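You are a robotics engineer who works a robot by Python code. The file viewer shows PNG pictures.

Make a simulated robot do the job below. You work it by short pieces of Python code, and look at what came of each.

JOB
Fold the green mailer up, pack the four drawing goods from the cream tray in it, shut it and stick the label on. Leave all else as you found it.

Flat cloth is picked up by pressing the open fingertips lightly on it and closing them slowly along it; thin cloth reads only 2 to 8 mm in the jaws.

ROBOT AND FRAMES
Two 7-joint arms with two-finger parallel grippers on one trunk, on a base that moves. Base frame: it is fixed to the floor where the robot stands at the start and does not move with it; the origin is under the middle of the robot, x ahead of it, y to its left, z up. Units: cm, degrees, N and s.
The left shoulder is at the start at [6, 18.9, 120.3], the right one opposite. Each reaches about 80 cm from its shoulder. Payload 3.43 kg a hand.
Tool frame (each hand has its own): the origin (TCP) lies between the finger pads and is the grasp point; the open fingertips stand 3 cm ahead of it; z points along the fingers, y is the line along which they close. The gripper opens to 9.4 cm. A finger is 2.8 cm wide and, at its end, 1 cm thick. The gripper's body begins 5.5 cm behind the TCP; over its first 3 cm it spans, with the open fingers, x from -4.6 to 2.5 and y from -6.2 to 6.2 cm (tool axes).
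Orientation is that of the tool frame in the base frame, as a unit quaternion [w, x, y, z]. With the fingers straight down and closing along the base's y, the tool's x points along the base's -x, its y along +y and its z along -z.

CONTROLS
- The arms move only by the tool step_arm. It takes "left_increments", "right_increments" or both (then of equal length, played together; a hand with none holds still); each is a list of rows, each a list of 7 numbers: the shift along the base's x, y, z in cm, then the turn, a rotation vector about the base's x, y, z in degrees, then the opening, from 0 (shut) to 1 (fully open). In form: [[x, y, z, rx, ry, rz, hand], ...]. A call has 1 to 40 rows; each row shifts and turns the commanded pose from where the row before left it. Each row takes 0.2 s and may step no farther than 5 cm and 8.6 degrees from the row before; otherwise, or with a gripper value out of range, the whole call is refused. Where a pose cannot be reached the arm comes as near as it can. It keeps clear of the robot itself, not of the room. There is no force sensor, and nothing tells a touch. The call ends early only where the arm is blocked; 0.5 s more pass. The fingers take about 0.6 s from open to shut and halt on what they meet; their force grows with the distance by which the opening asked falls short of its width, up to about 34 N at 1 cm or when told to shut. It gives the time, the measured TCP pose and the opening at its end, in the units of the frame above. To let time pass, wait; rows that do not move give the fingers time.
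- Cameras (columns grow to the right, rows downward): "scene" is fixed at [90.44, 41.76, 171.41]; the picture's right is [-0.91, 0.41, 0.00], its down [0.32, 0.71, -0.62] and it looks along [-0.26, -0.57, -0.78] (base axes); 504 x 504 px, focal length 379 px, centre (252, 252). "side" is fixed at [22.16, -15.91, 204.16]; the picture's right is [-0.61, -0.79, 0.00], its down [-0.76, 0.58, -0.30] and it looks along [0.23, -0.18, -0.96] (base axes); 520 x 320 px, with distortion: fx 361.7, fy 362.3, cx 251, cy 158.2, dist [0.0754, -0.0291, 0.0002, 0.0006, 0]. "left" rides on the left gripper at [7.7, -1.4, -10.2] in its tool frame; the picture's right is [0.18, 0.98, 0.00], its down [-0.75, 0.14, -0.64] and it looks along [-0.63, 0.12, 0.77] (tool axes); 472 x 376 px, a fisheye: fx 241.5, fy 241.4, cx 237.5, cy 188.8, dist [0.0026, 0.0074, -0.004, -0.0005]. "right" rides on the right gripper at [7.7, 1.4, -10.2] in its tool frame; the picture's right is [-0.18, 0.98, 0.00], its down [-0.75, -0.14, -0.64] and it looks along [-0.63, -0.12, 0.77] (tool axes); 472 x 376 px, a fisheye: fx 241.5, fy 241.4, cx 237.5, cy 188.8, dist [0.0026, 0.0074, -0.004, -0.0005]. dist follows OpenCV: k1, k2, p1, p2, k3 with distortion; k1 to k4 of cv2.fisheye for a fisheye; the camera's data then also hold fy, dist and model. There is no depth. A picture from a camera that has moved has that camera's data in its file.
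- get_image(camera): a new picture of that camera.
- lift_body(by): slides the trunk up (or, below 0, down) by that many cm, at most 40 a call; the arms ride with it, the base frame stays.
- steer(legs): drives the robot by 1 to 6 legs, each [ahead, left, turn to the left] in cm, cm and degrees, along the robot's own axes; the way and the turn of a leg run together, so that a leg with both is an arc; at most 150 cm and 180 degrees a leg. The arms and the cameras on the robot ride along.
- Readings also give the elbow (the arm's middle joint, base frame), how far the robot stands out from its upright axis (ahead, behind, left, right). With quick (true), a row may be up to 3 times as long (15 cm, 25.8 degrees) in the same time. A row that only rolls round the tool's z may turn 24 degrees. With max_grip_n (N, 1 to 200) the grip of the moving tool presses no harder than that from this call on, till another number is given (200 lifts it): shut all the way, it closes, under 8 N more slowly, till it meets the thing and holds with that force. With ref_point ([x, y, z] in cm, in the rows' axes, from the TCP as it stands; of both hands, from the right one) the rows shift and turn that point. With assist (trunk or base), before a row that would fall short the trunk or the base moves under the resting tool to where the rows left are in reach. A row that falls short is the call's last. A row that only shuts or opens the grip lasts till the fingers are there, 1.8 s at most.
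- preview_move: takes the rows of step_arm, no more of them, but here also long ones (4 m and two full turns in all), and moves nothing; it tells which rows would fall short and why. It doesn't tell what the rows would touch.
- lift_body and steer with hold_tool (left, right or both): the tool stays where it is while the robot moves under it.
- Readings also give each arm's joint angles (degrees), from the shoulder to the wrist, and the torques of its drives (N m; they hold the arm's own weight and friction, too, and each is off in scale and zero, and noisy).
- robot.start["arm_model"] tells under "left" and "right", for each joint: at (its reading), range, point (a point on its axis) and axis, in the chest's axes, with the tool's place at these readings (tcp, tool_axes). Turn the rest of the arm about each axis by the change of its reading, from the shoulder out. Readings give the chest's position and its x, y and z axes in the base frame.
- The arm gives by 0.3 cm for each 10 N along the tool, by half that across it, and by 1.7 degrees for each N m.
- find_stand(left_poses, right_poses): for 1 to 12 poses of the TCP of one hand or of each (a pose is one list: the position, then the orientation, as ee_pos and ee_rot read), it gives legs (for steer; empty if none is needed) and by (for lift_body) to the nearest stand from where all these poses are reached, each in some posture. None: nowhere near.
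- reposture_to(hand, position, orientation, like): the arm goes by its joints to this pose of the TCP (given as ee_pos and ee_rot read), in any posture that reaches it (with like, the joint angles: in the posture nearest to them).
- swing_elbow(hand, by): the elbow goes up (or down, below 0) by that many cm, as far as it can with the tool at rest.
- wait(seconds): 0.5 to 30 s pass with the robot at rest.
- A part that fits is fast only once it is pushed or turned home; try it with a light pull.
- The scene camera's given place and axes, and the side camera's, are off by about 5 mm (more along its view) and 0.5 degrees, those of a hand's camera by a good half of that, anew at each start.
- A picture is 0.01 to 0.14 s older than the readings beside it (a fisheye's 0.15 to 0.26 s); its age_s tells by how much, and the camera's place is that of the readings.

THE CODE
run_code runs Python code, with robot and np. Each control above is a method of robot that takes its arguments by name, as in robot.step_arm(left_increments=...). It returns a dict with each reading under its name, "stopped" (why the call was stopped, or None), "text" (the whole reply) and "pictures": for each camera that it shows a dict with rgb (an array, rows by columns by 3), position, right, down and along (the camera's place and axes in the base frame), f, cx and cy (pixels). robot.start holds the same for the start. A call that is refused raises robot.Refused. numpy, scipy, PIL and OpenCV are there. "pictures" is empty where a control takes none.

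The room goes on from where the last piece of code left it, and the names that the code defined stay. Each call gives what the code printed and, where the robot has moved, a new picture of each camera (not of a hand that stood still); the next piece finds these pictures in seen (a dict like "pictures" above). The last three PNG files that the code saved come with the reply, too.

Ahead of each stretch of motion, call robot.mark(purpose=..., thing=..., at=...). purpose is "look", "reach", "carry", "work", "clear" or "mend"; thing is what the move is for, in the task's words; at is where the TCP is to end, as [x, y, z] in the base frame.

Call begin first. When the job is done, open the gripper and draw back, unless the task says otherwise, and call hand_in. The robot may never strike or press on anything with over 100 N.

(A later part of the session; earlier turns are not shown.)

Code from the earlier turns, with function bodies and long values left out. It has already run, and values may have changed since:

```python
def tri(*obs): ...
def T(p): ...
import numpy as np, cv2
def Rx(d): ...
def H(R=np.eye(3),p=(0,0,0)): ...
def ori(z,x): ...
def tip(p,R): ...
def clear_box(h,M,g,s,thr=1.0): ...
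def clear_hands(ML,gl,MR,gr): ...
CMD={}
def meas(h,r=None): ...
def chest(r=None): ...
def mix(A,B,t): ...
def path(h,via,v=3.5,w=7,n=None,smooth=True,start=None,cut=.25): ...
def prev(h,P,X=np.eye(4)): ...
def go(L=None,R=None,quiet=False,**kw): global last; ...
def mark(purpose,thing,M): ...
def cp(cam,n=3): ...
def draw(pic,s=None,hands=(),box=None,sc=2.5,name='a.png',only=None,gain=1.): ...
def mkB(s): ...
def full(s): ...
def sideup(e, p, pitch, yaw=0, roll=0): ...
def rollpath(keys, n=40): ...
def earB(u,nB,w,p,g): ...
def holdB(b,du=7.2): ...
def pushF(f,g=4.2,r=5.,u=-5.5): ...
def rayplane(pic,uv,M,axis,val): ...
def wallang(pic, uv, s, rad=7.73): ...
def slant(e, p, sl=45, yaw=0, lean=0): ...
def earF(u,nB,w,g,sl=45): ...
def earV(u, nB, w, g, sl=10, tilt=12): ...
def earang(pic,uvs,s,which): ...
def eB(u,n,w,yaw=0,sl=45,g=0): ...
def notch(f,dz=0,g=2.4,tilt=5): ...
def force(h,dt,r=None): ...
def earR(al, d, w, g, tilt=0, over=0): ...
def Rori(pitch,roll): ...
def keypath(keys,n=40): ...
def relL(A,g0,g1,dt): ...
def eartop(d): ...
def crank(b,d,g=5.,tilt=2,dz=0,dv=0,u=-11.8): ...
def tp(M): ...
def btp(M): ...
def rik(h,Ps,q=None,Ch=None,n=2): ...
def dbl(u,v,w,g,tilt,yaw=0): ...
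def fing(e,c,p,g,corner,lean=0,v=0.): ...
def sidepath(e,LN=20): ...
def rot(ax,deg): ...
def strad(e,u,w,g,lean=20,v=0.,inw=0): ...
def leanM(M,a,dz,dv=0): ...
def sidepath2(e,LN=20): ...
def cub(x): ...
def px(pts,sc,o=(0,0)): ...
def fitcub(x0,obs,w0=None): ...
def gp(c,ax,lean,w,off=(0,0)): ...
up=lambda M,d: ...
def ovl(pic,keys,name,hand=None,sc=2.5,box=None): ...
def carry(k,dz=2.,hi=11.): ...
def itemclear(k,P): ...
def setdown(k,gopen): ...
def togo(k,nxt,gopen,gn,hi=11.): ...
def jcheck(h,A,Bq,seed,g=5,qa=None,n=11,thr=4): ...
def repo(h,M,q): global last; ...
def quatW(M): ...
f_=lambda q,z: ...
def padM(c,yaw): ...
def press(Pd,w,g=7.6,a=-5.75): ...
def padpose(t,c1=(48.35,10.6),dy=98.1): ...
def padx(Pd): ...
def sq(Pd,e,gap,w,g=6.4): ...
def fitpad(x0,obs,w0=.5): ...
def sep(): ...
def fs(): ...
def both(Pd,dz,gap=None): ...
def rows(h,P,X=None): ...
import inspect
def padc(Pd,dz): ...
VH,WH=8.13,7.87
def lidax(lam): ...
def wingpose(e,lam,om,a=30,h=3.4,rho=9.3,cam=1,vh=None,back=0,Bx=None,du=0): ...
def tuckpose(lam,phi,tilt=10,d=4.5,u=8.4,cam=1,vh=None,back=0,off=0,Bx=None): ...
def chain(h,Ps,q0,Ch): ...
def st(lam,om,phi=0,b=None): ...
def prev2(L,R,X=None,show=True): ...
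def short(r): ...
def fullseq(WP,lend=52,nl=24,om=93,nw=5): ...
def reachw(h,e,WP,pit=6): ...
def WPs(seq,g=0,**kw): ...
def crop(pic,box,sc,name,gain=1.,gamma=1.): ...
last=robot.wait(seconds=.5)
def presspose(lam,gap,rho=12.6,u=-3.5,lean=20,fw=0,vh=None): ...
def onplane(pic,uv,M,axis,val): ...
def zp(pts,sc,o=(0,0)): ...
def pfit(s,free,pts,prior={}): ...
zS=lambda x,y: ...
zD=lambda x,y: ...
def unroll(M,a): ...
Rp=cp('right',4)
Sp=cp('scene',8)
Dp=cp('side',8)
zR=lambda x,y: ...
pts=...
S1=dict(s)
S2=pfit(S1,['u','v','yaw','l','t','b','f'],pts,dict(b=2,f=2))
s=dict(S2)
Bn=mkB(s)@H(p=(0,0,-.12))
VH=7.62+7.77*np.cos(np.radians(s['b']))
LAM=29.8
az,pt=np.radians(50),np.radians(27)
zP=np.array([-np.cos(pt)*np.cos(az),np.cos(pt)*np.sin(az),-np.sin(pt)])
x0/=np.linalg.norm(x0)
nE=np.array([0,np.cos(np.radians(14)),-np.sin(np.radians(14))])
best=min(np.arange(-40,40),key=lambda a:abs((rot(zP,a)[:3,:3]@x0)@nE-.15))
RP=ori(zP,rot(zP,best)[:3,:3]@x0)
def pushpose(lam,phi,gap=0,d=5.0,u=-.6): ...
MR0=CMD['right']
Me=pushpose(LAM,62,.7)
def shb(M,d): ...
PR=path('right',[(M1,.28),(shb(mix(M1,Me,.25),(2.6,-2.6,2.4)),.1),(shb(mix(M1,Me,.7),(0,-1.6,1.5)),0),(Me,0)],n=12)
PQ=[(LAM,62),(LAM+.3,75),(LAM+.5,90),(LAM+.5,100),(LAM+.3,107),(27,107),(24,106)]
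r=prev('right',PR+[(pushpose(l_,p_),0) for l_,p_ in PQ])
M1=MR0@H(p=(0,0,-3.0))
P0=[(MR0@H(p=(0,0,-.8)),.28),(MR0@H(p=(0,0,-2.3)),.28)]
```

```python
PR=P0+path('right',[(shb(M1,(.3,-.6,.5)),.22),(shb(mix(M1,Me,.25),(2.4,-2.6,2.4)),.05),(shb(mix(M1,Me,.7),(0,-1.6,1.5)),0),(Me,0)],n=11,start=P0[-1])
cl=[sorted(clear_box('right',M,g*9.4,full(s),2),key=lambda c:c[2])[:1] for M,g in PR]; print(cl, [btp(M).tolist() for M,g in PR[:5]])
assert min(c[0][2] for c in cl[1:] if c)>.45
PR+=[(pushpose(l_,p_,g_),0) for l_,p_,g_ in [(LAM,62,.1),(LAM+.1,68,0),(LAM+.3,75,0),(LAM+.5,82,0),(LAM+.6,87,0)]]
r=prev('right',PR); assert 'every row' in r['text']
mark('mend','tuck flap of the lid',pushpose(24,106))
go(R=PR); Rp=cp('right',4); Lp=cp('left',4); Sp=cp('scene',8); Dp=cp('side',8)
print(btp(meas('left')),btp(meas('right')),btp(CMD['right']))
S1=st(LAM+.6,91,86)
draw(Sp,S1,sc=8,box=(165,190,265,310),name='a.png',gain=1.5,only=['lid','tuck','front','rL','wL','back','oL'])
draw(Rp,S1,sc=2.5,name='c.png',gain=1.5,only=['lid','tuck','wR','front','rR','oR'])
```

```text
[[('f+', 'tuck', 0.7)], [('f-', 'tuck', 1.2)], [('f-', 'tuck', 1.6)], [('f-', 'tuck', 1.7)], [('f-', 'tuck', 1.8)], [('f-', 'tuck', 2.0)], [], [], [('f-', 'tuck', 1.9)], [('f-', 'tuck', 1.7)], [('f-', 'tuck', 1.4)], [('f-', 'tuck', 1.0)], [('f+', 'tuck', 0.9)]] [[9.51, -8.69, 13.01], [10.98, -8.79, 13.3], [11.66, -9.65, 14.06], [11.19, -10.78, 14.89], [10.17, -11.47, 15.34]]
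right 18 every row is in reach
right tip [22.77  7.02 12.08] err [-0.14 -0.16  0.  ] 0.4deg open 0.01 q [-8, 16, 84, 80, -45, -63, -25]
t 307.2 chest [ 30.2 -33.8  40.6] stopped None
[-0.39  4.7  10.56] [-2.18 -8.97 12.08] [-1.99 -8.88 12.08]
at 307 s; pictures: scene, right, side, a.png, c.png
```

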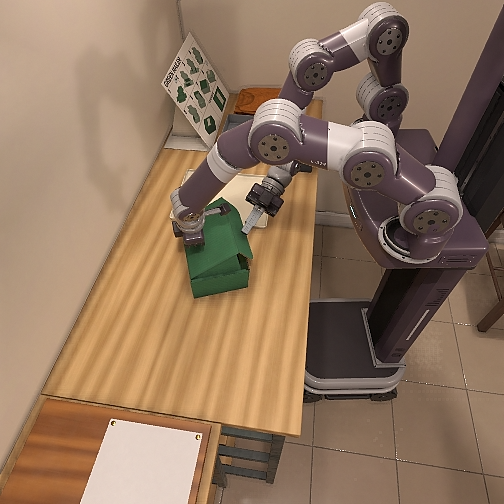

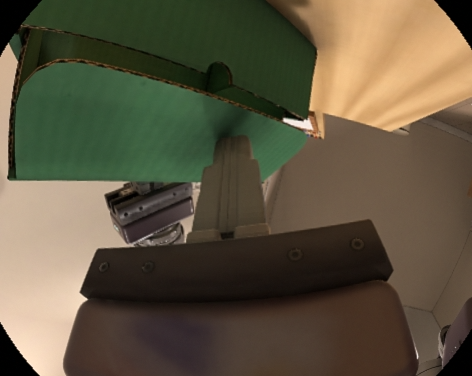

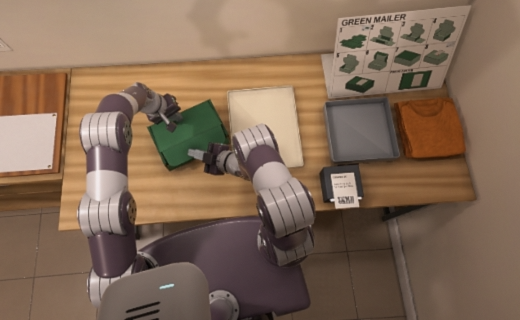

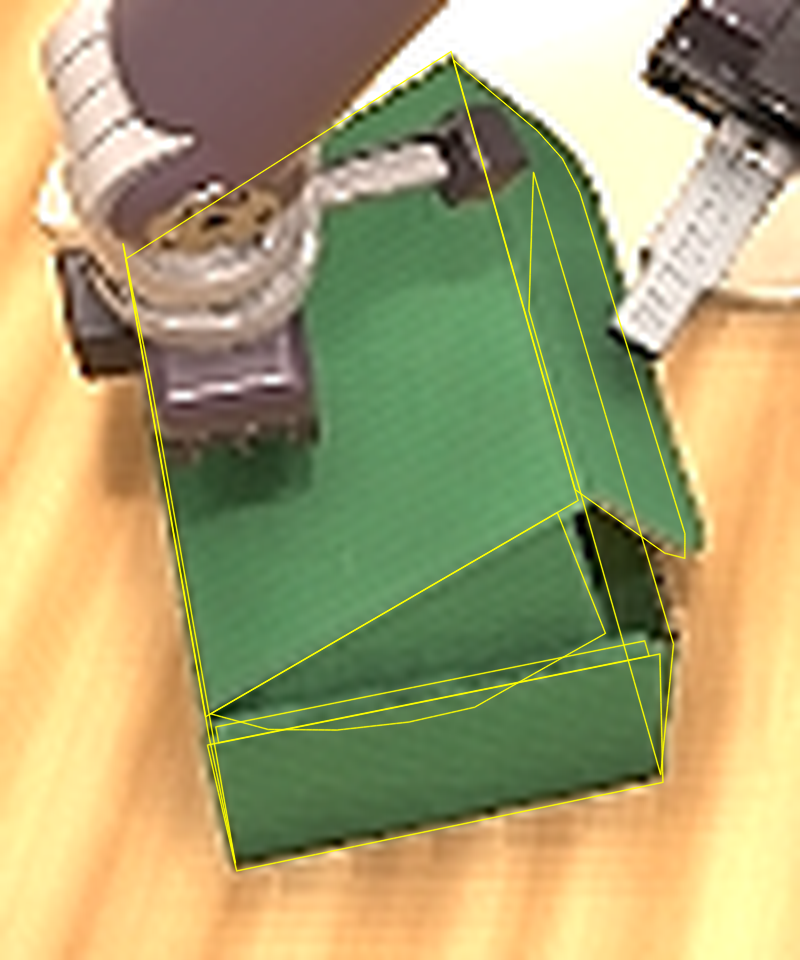

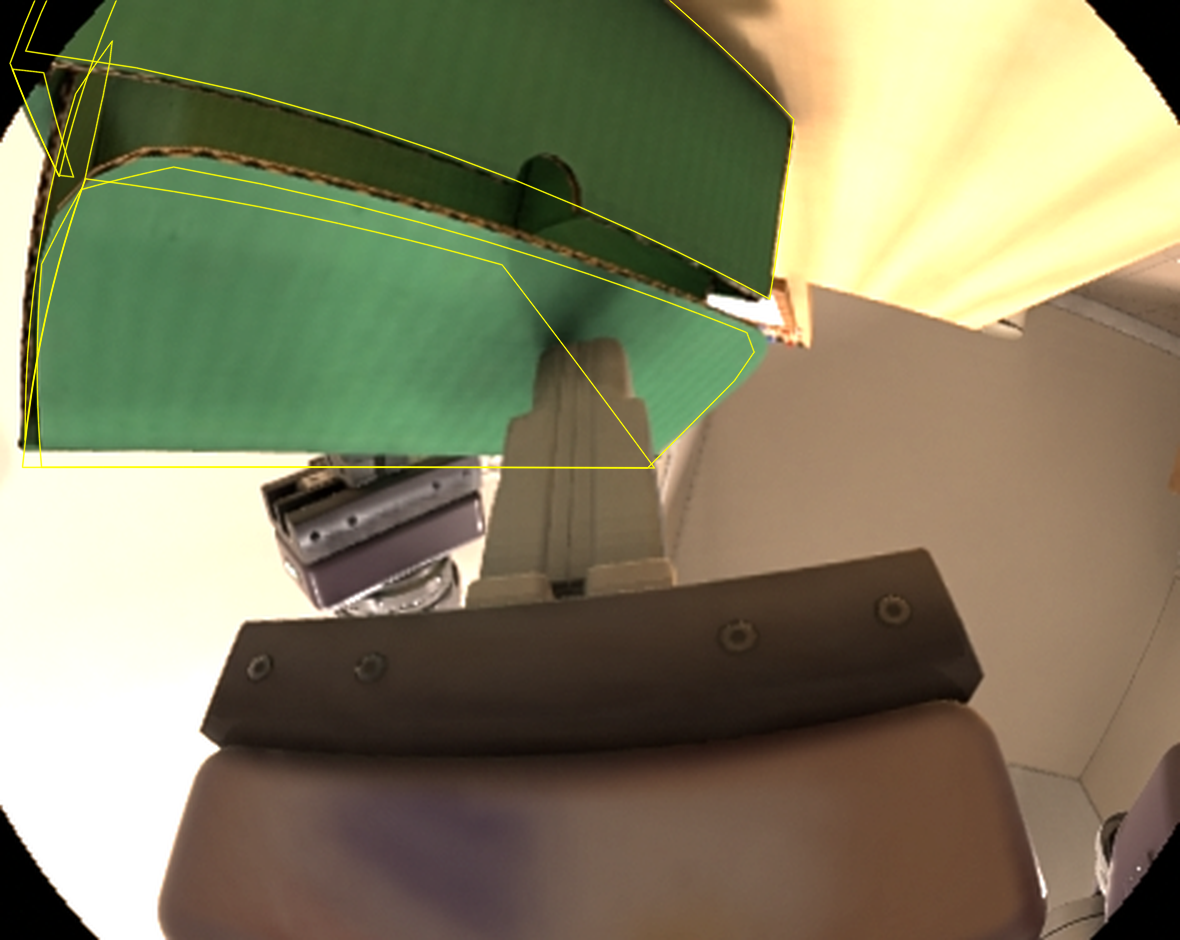

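```python
PR=[(pushpose(l_,p_),0) for l_,p_ in [(30.5,91),(30.6,97),(30.6,103),(30.5,108),(30.3,112)]]
go(R=PR); Rp=cp('right',6); Lp=cp('left',4); Sp=cp('scene',8); Dp=cp('side',8)
print(btp(meas('left')),btp(meas('right')),btp(CMD['right']))
S1=st(29.4,91,106)
draw(Sp,S1,sc=10,box=(185,195,265,305),name='a.png',gain=1.5,only=['lid','tuck','front','rL','wL','back','oL'])
draw(Rp,S1,sc=3.5,box=(0,0,340,220),name='c.png',gain=1.5,only=['lid','tuck','front'])
```

```text
right tip [22.13  8.89 11.45] err [-0.04 -0.13  0.23] 0.4deg open 0.01 q [-8, 20, 82, 76, -45, -61, -23]
t 308.5 chest [ 30.2 -33.8  40.6] stopped None
[-0.39  4.72 10.59] [-2.08 -6.99 11.45] [-1.99 -6.89 11.22]
at 309 s; pictures: scene, right, side, a.png, c.png
```

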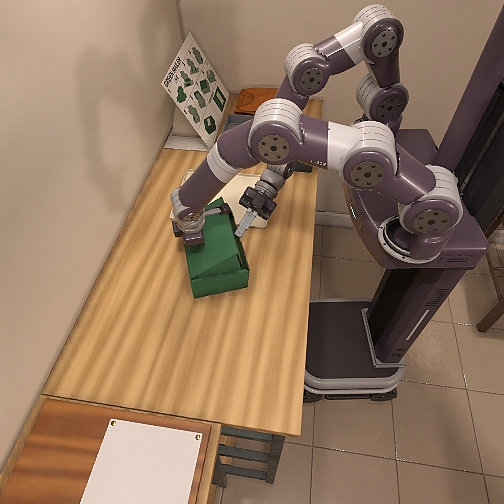

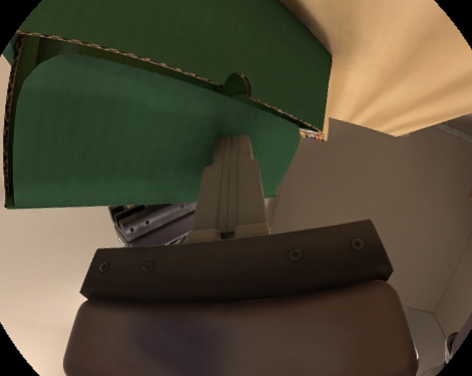

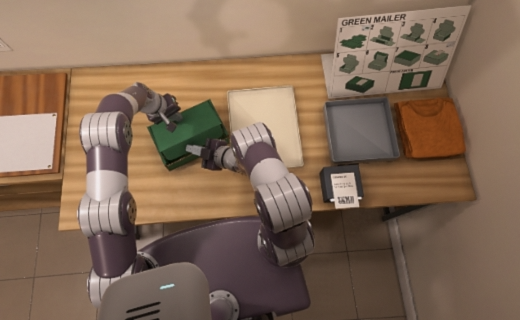

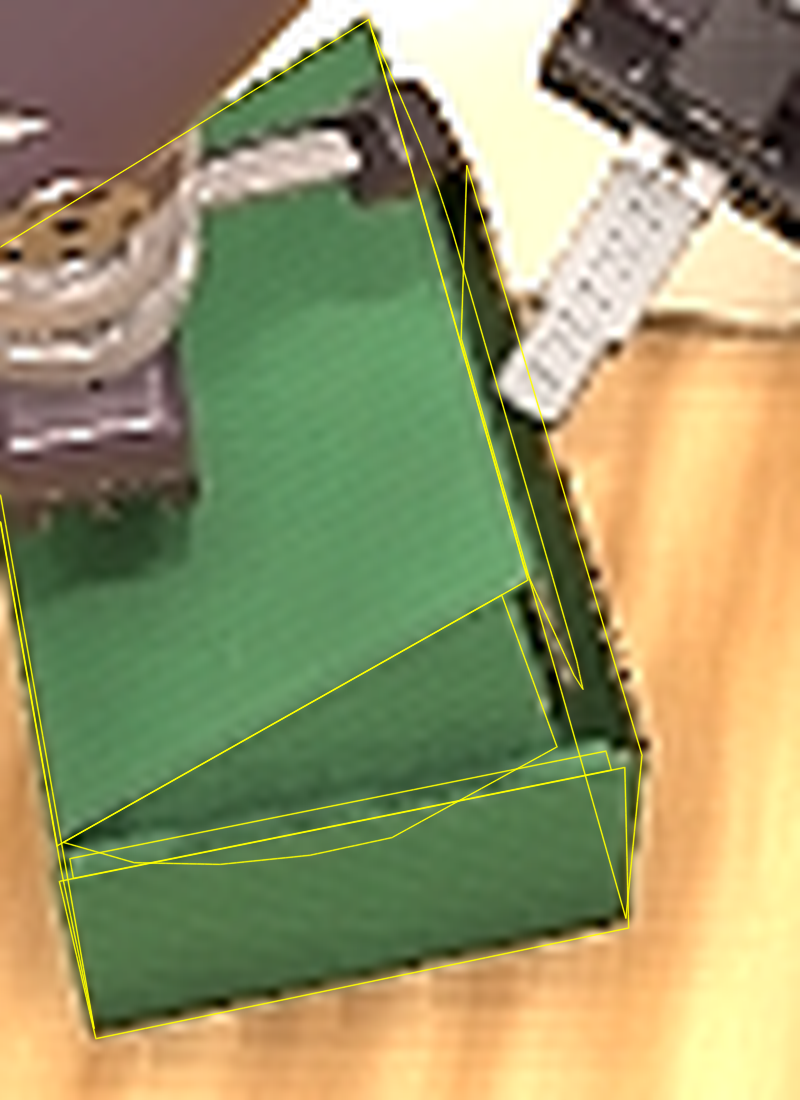

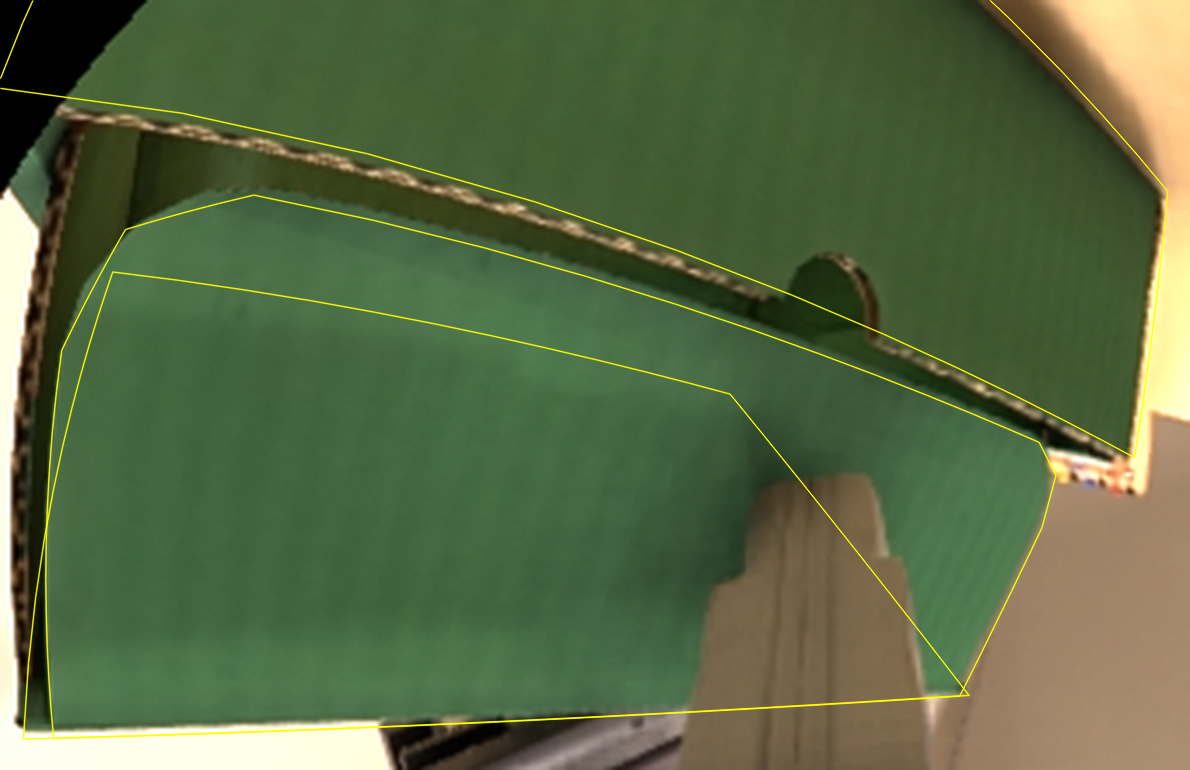

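```python
ML0=CMD['left'].copy(); cpt=np.array([0,4.72-1.4-VH,10.59-.3-WH]); print('rho',np.linalg.norm(cpt),np.degrees(np.arctan2(cpt[2],-cpt[1])))
def lpose(dl,extra=0):
    d=Rx(dl)[:3,:3]@cpt-cpt; d[2]-=extra; return shb(ML0,d)
print((Rx(10)[:3,:3]@cpt-cpt).round(2))
sq_=[(.8,112,.05),(2.3,111.5,.1),(4,110.5,.12),(5.5,109,.14),(6.6,107.5,.15)]
PL=[(lpose(dl,ex),0) for dl,p_,ex in sq_]; PR=[(pushpose(30.3-dl,p_),0) for dl,p_,ex in sq_]
r=prev2(PL,PR); assert 'every row' in r['text']
go(L=PL,R=PR); Rp=cp('right',6); Lp=cp('left',4); Sp=cp('scene',8); Dp=cp('side',8)
print(btp(meas('left')),btp(CMD['left']),btp(meas('right')),btp(CMD['right']))
S1=st(22.8,91,102.5)
draw(Sp,S1,sc=10,box=(185,195,265,305),name='a.png',gain=1.5,only=['lid','tuck','front','rL','wL','back','oL'])
draw(Rp,S1,sc=3.5,box=(0,0,340,220),name='c.png',gain=1.5,only=['lid','tuck','front'])
```

```text
rho 4.8503893905091395 29.929169448577117
[ 0.   -0.36 -0.77]
every row is in reach
left tip [19.45 19.92 10.06] err [ 0.01 -0.42 -0.21] 0.2deg open 0.0 q [-10, 57, 10, 77, -144, -33, 173]
right tip [22.4   8.28  9.89] err [ 0.01 -0.18  0.23] 0.2deg open 0.01 q [-8, 23, 83, 74, -44, -63, -25]
t 309.9 chest [ 30.3 -33.8  40.6] stopped None
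[-0.47  4.25 10.06] [-0.31  4.65 10.27] [-2.05 -7.66  9.89] [-1.99 -7.49  9.66]
at 310 s; pictures: scene, right, left, side, a.png, c.png
```

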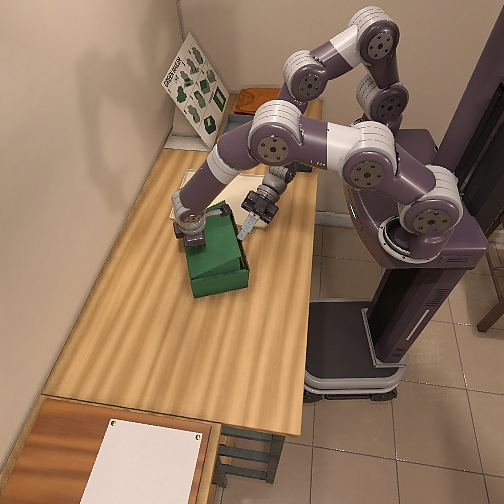

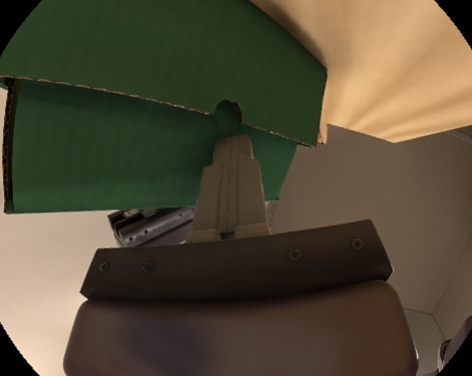

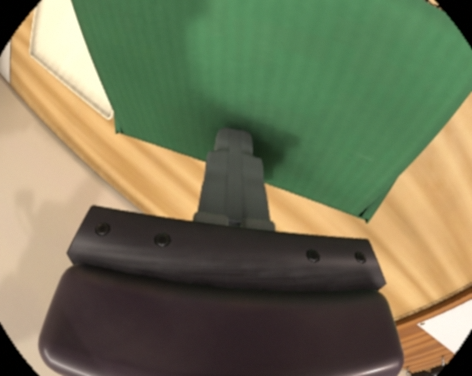

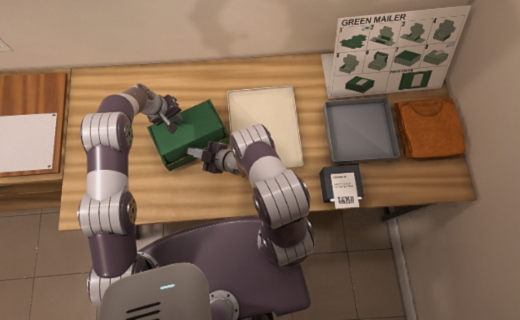

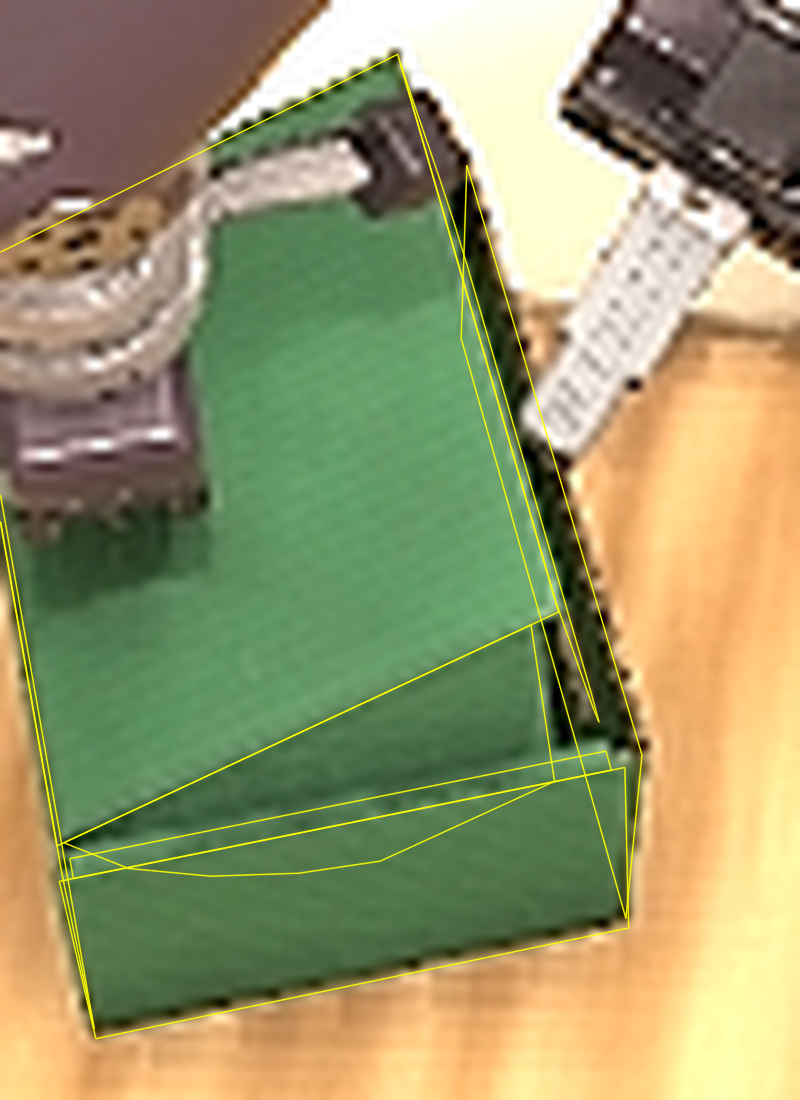

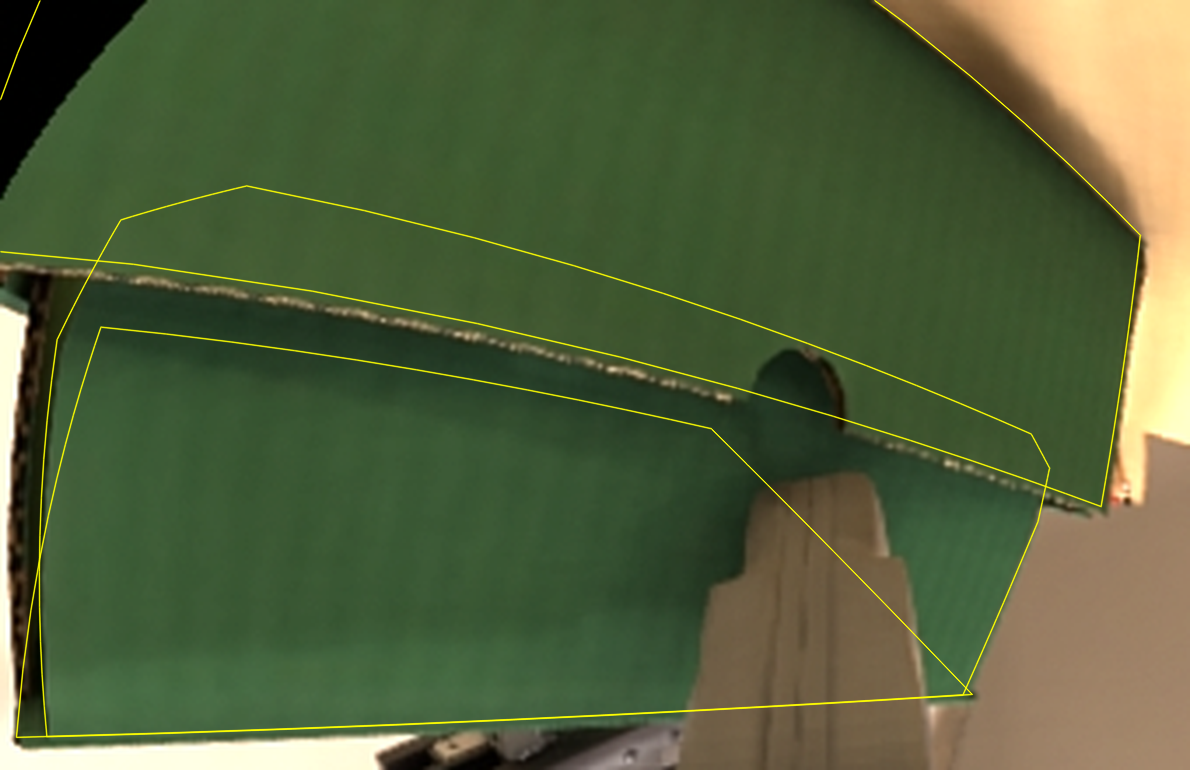

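```python
MR0=CMD['right'].copy()
sq_=[(7,.18,.25),(7.8,.2,.6),(9.3,.22,1.1),(12,.25,1.8),(15,.25,2.3),(18,.25,2.5),(21,.25,2.5),(22.5,.25,2.5)]
PL=[(lpose(dl,ex),0) for dl,ex,b_ in sq_]; PR=[(shb(MR0,(0,-b_,.2*b_)),0) for dl,ex,b_ in sq_]
r=prev2(PL,PR); assert 'every row' in r['text']
mark('work','lid of the mailer',lpose(30,.3))
go(L=PL,R=PR); Rp=cp('right',6); Lp=cp('left',4); Sp=cp('scene',8); Dp=cp('side',8)
print(btp(meas('left')),btp(CMD['left']),btp(meas('right')),btp(CMD['right']))
S1=st(7,91,94)
draw(Sp,S1,sc=10,box=(185,195,265,305),name='a.png',gain=1.5,only=['lid','tuck','front','rL','wL','back','oL'])
draw(Rp,S1,sc=3.5,box=(0,0,340,220),name='c.png',gain=1.5,only=['lid','tuck','front'])
```

```text
every row is in reach
left tip [19.52 19.72  8.81] err [-0.06 -0.3  -0.07] 0.3deg open 0.0 q [-11, 58, 11, 76, -142, -31, 171]
right tip [23.22  6.09 10.22] err [-0.1  -0.05  0.06] 0.2deg open 0.01 q [-8, 21, 84, 78, -44, -66, -28]
t 311.8 chest [ 30.3 -33.6  41. ] stopped None
[-0.48  4.04  8.81] [-0.31  4.29  8.88] [ -2.1  -10.    10.22] [-1.99 -9.99 10.16]
at 312 s; pictures: scene, right, left, side, a.png, c.png
```

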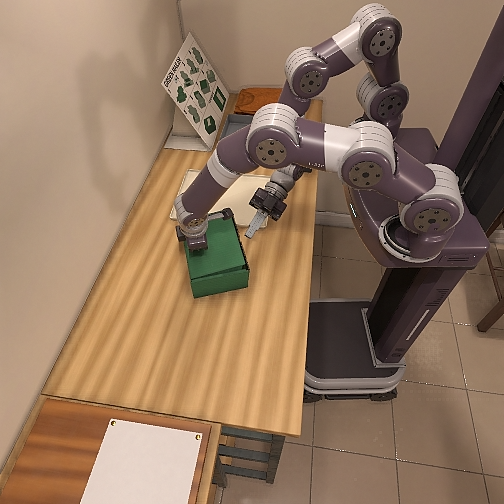

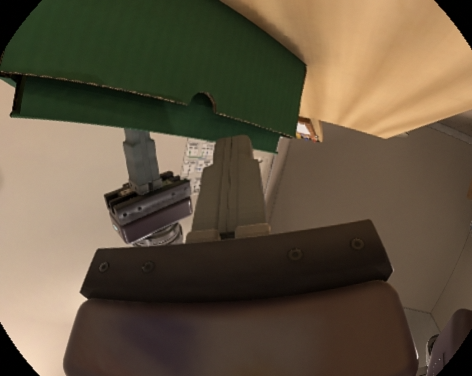

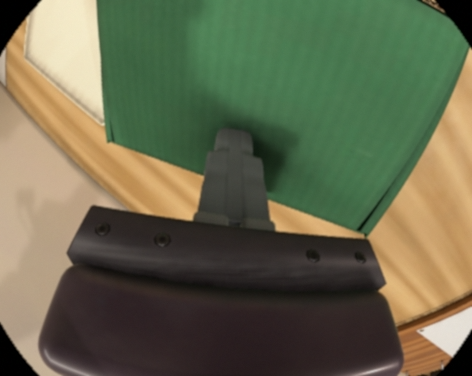

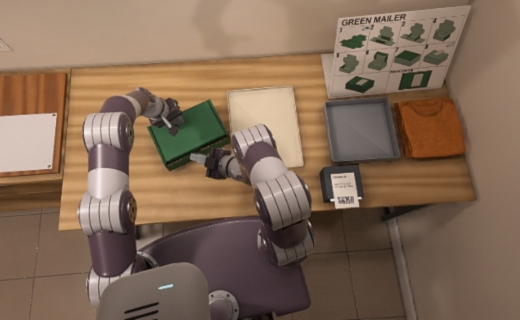

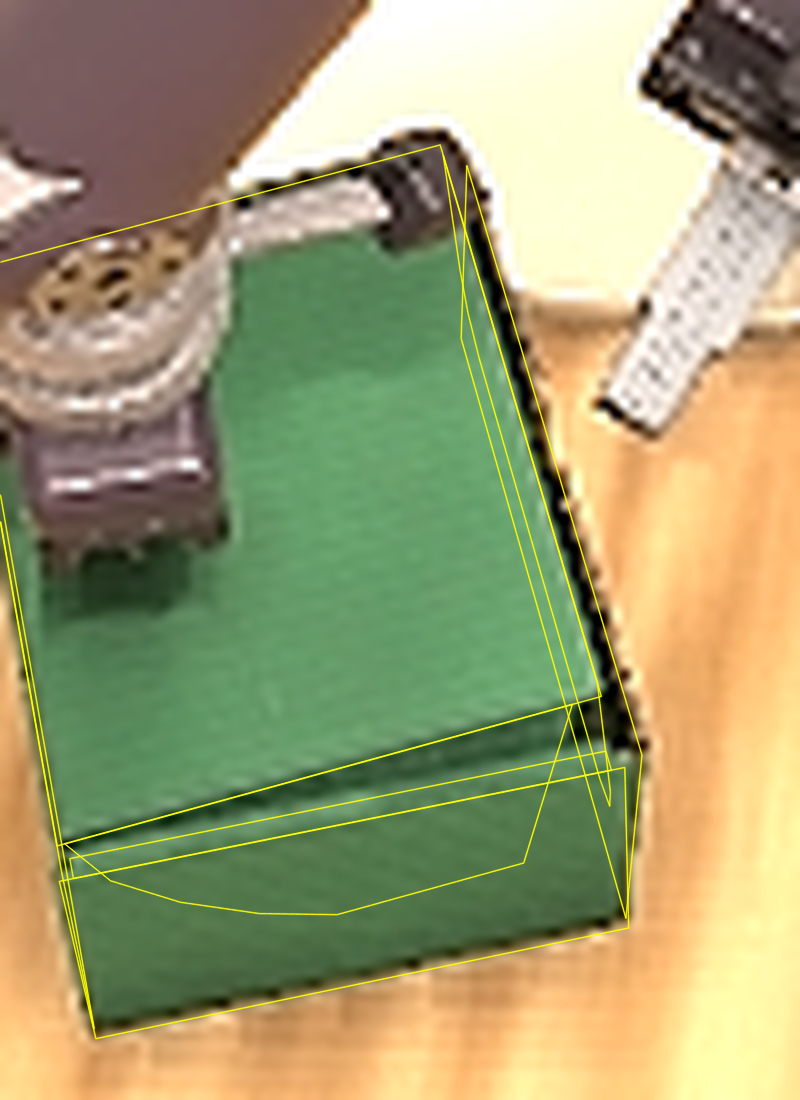

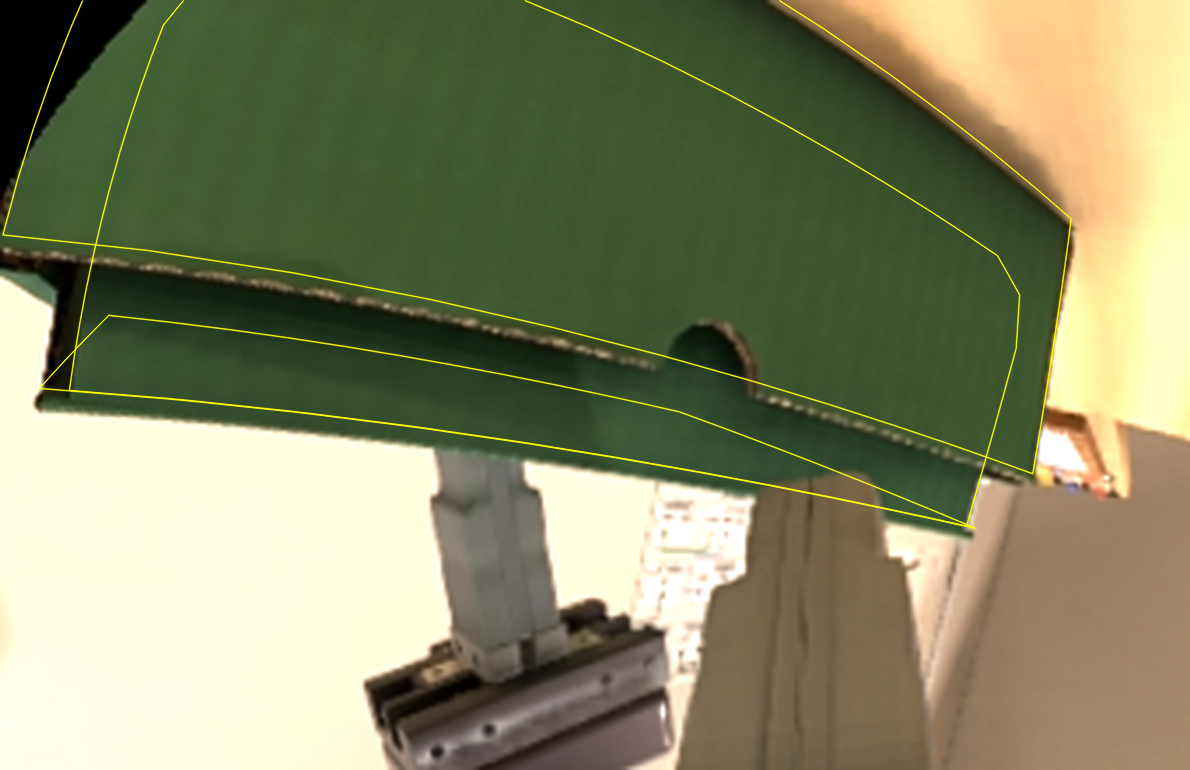

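```python
tqL=np.array(last['left_joint torques']); tqR=np.array(last['right_joint torques'])
PL=[(lpose(dl,ex),0) for dl,ex in [(24,.27),(26.5,.3),(28.7,.33),(30.2,.36),(30.8,.38)]]
go(L=PL); fs(); Rp=cp('right',6); Lp=cp('left',4); Sp=cp('scene',8); Dp=cp('side',8)
print(btp(meas('left')),btp(CMD['left']))
S1=st(0,91,90)
draw(Sp,S1,sc=10,box=(185,195,265,305),name='a.png',gain=1.5,only=['lid','front','rL','back','oL'])
draw(Rp,S1,sc=3.5,box=(0,0,340,220),name='c.png',gain=1.5,only=['lid','front'])
```

```text
left tip [19.47 19.7   8.04] err [-0.12 -0.28 -0.01] 0.2deg open 0.0 q [-11, 59, 12, 76, -142, -31, 170]
t 313.0 chest [ 30.2 -33.7  41.1] stopped None
sep 14.15 F [-2.5  2.  -6.5] [-2.2  1.8 -2.9]
[-0.53  4.04  8.04] [-0.31  4.25  8.05]
at 313 s; pictures: scene, left, side, a.png, c.png
```

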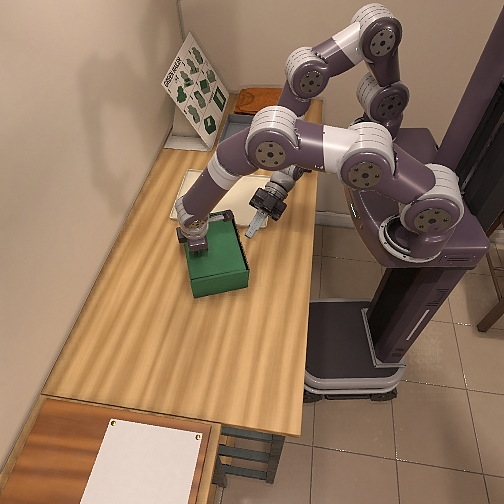

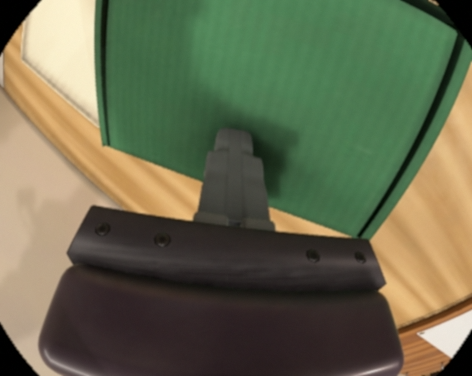

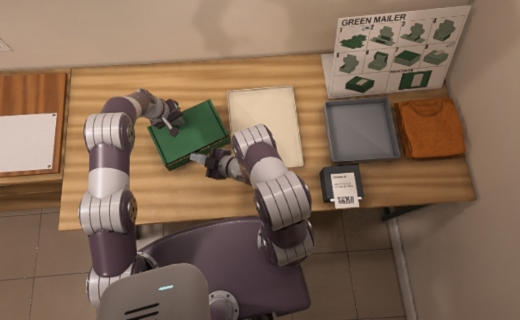

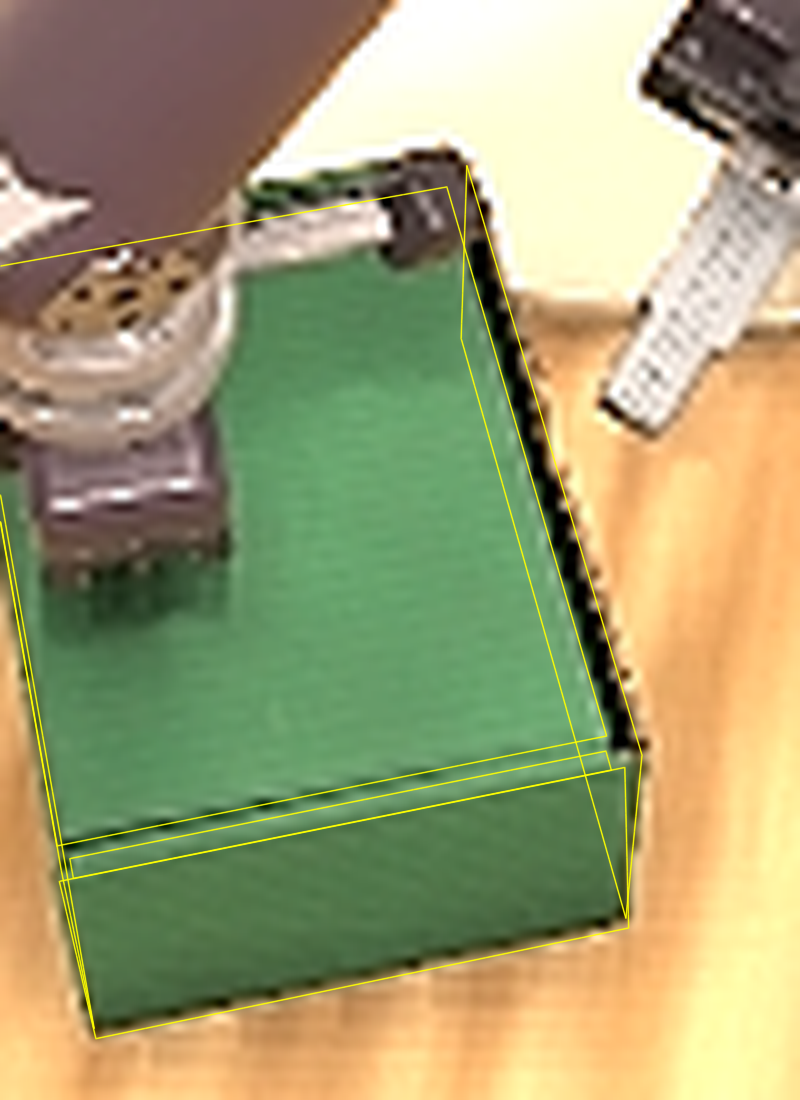

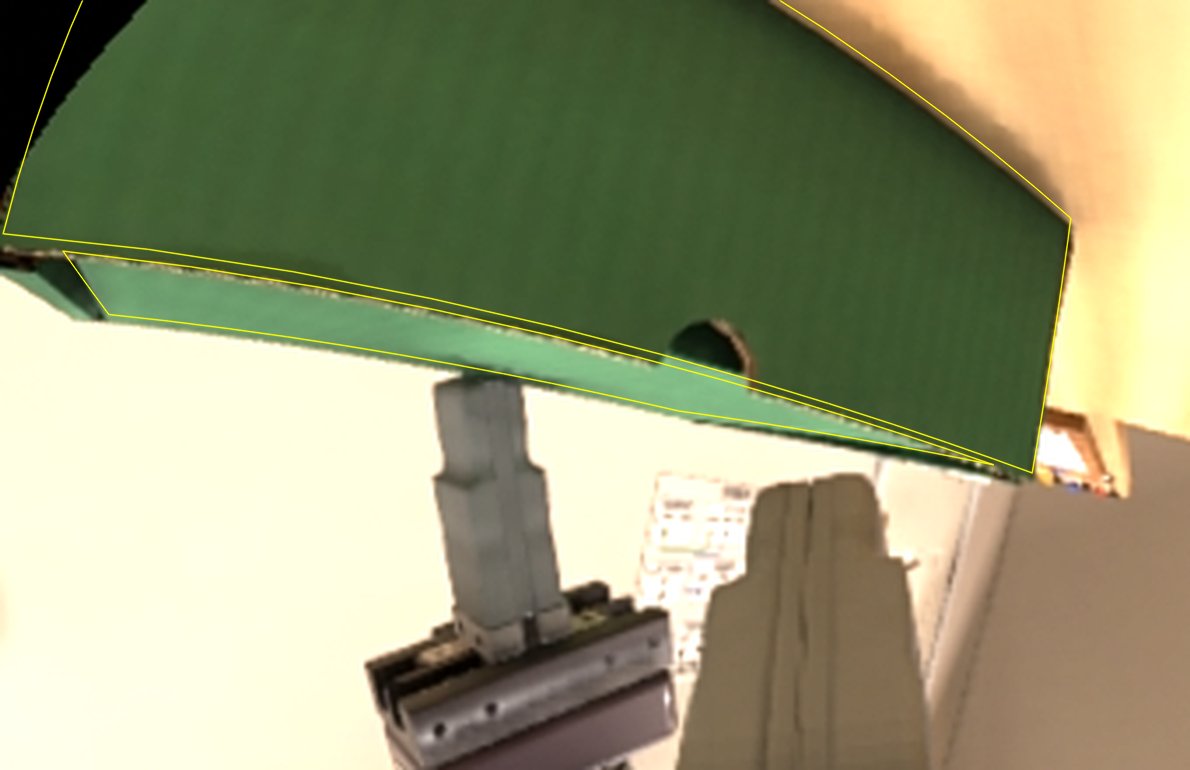

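```python
Dp=cp('side',16); Sp=cp('scene',16)
crop(Dp,(310,150,380,220),14,'a.png')
S0=robot.start['pictures']['scene']; crop(S0,(270,120,345,185),14,'b.png')
crop(Dp,(325,0,475,105),7,'c.png')
```

```text
at 313 s; pictures: a.png, b.png, c.png
```

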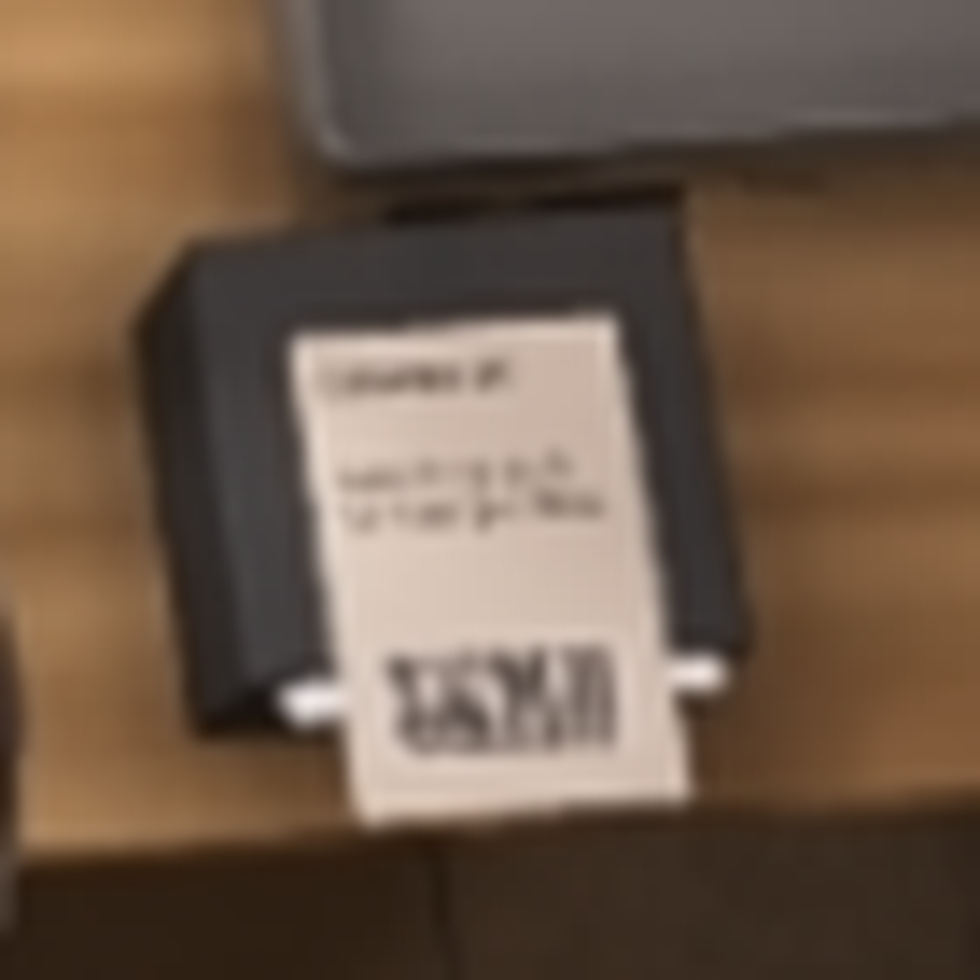

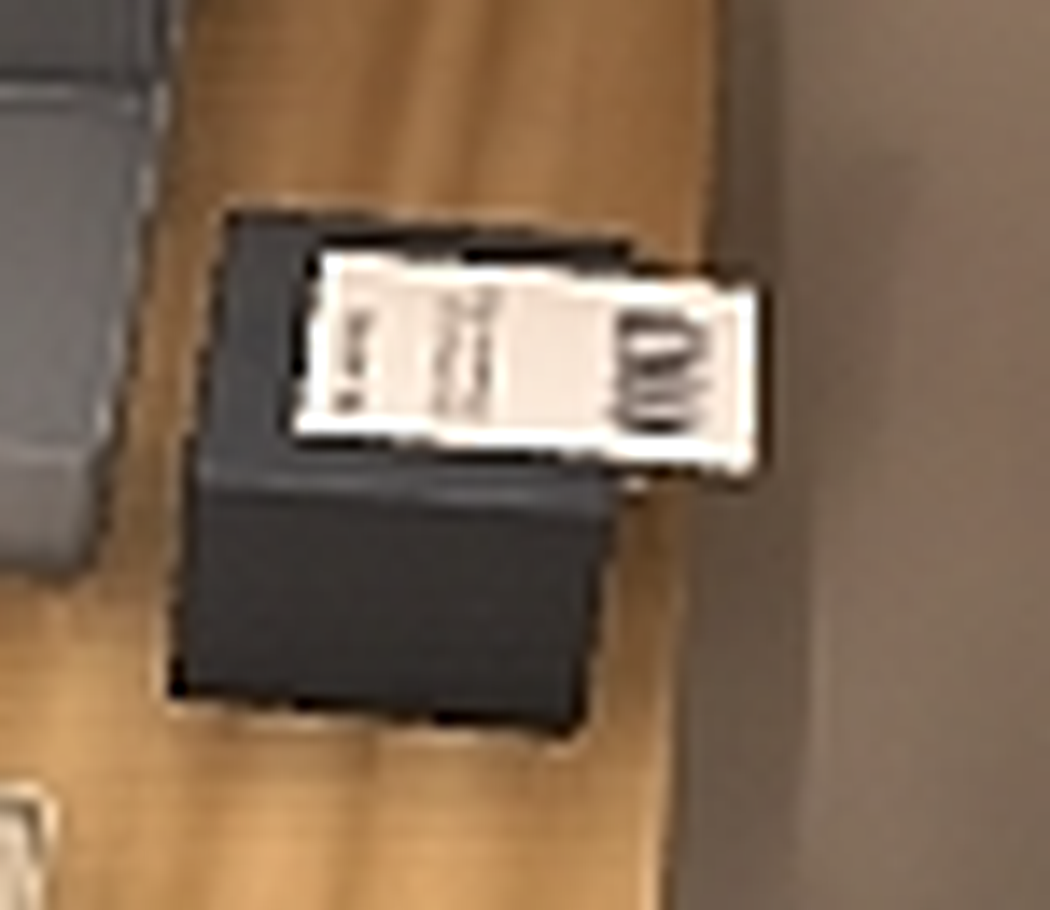

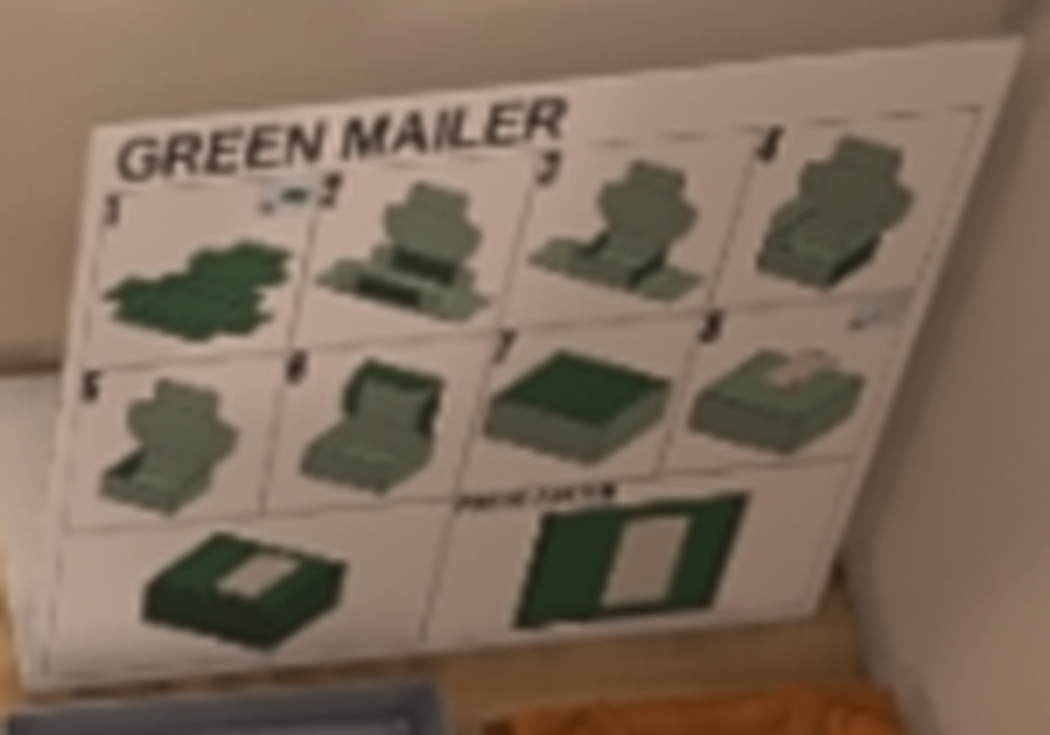

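```python
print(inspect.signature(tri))
zD=lambda x,y:zp([(x,y)],14,(310,150))[0]; zS=lambda x,y:zp([(x,y)],14,(270,120))[0]
def t2(d,s_): return tri((Dp,zD(*d)),(Sp,zS(*s_)))
for n,d,s_ in [('BL',(292,338),(294,435)),('BR',(616,315),(322,252)),('FR',(692,802),(760,292)),('FL',(362,824),(752,470)),
   ('dTBL',(190,245),(197,478)),('dTBR',(683,205),(226,210)),('dTFL',(245,690),(615,512)),('dTFR',(748,650),(635,245)),('dBBL',(135,320),(168,698)),('dBFL',(195,738),(578,735)),('barL',(283,700),(635,485))]:
    print(n,t2(d,s_))
```

```text
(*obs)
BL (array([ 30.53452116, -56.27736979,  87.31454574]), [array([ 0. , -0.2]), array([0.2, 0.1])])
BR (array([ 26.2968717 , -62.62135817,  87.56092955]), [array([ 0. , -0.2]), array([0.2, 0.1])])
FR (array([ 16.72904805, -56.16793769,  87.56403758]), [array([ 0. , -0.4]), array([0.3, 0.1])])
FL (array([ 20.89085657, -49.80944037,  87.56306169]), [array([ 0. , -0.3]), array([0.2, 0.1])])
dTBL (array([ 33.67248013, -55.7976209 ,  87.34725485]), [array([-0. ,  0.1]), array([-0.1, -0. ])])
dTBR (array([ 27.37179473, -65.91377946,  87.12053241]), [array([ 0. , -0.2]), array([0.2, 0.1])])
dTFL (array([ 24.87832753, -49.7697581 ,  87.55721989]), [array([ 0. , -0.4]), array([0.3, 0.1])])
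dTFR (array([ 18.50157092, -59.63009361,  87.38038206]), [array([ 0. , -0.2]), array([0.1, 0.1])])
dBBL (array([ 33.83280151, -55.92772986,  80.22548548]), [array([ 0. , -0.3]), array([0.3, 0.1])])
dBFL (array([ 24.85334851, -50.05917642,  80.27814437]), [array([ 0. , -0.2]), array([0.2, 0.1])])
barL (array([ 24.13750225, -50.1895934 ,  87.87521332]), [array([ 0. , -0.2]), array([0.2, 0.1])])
at 313 s; pictures: none, as the robot has not moved
```

```python
LC={}
for n,d,s_ in [('BL',(292,338),(294,435)),('BR',(616,315),(322,252)),('FR',(692,802),(760,292)),('FL',(362,824),(752,470)),
   ('dTBL',(190,245),(197,478)),('dTBR',(683,205),(226,210)),('dTFL',(245,690),(615,512)),('dTFR',(748,650),(635,245)),('dBBL',(135,320),(168,698)),('dBFL',(195,738),(578,735)),('barL',(283,700),(635,485))]:
    LC[n]=T(t2(d,s_)[0]); print(n,LC[n].round(2))
print(chest().round(2)); print({k:v for k,v in last.items() if k not in('text','pictures')})
```

```text
BL [68.45 -2.87  7.26]
BR [76.08 -3.01  7.51]
FR [ 75.81 -14.55   7.51]
FL [ 68.21 -14.48   7.51]
dTBL [66.35 -0.49  7.3 ]
dTBR [78.27 -0.33  7.07]
dTFL [ 66.03 -11.15   7.51]
dTFR [ 77.77 -11.19   7.33]
dBBL [66.37 -0.29  0.18]
dBFL [ 66.28 -11.01   0.23]
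barL [ 66.78 -11.55   7.83]
[[ -0.16  -0.99   0.    30.24]
 [  0.99  -0.16   0.   -33.7 ]
 [ -0.     0.     1.    41.06]
 [  0.     0.     0.     1.  ]]
{'stopped': None, 't': 313.0, 'left_ee_pos': [76.2, -26.25, 90.91], 'left_ee_rot': [-0.017, 0.1, 0.98, -0.173], 'left_opening': 0.0, 'left_joint angles': [-10.6, 59.2, 11.7, 75.9, -141.8, -30.6, 169.9], 'left_joint torques': [1.2, -10.35, -5.88, -0.62, -0.61, 0.37, -0.04], 'left_elbow': [62.86, -9.35, 131.05], 'right_ee_pos': [60.15, -24.35, 91.64], 'right_ee_rot': [0.523, -0.387, 0.759, 0.019], 'right_opening': 0.01, 'right_joint angles': [-7.7, 21.5, 84.0, 78.2, -43.8, -65.8, -27.8], 'right_joint torques': [0.73, -9.55, -8.72, -2.57, 0.09, -0.65, -0.06], 'right_elbow': [42.41, -32.68, 128.35], "left joints allow a turn about the tool's z of": [350.0, 0.0], 'trunk travel left (down, up)': [-77.9, 21.1], 'robot x, y, heading': [25.37, -7.27, -23.9], 'stands out': [58.6, 25.5, 26.5, 26.4], 'chest position': [25.24, -7.47, 121.11], 'chest axes': [[0.9153, -0.4028, -0.0008], [0.4028, 0.9153, 0.0002], [0.0006, -0.0005, 1.0]]}
at 313 s; pictures: none, as the robot has not moved
```

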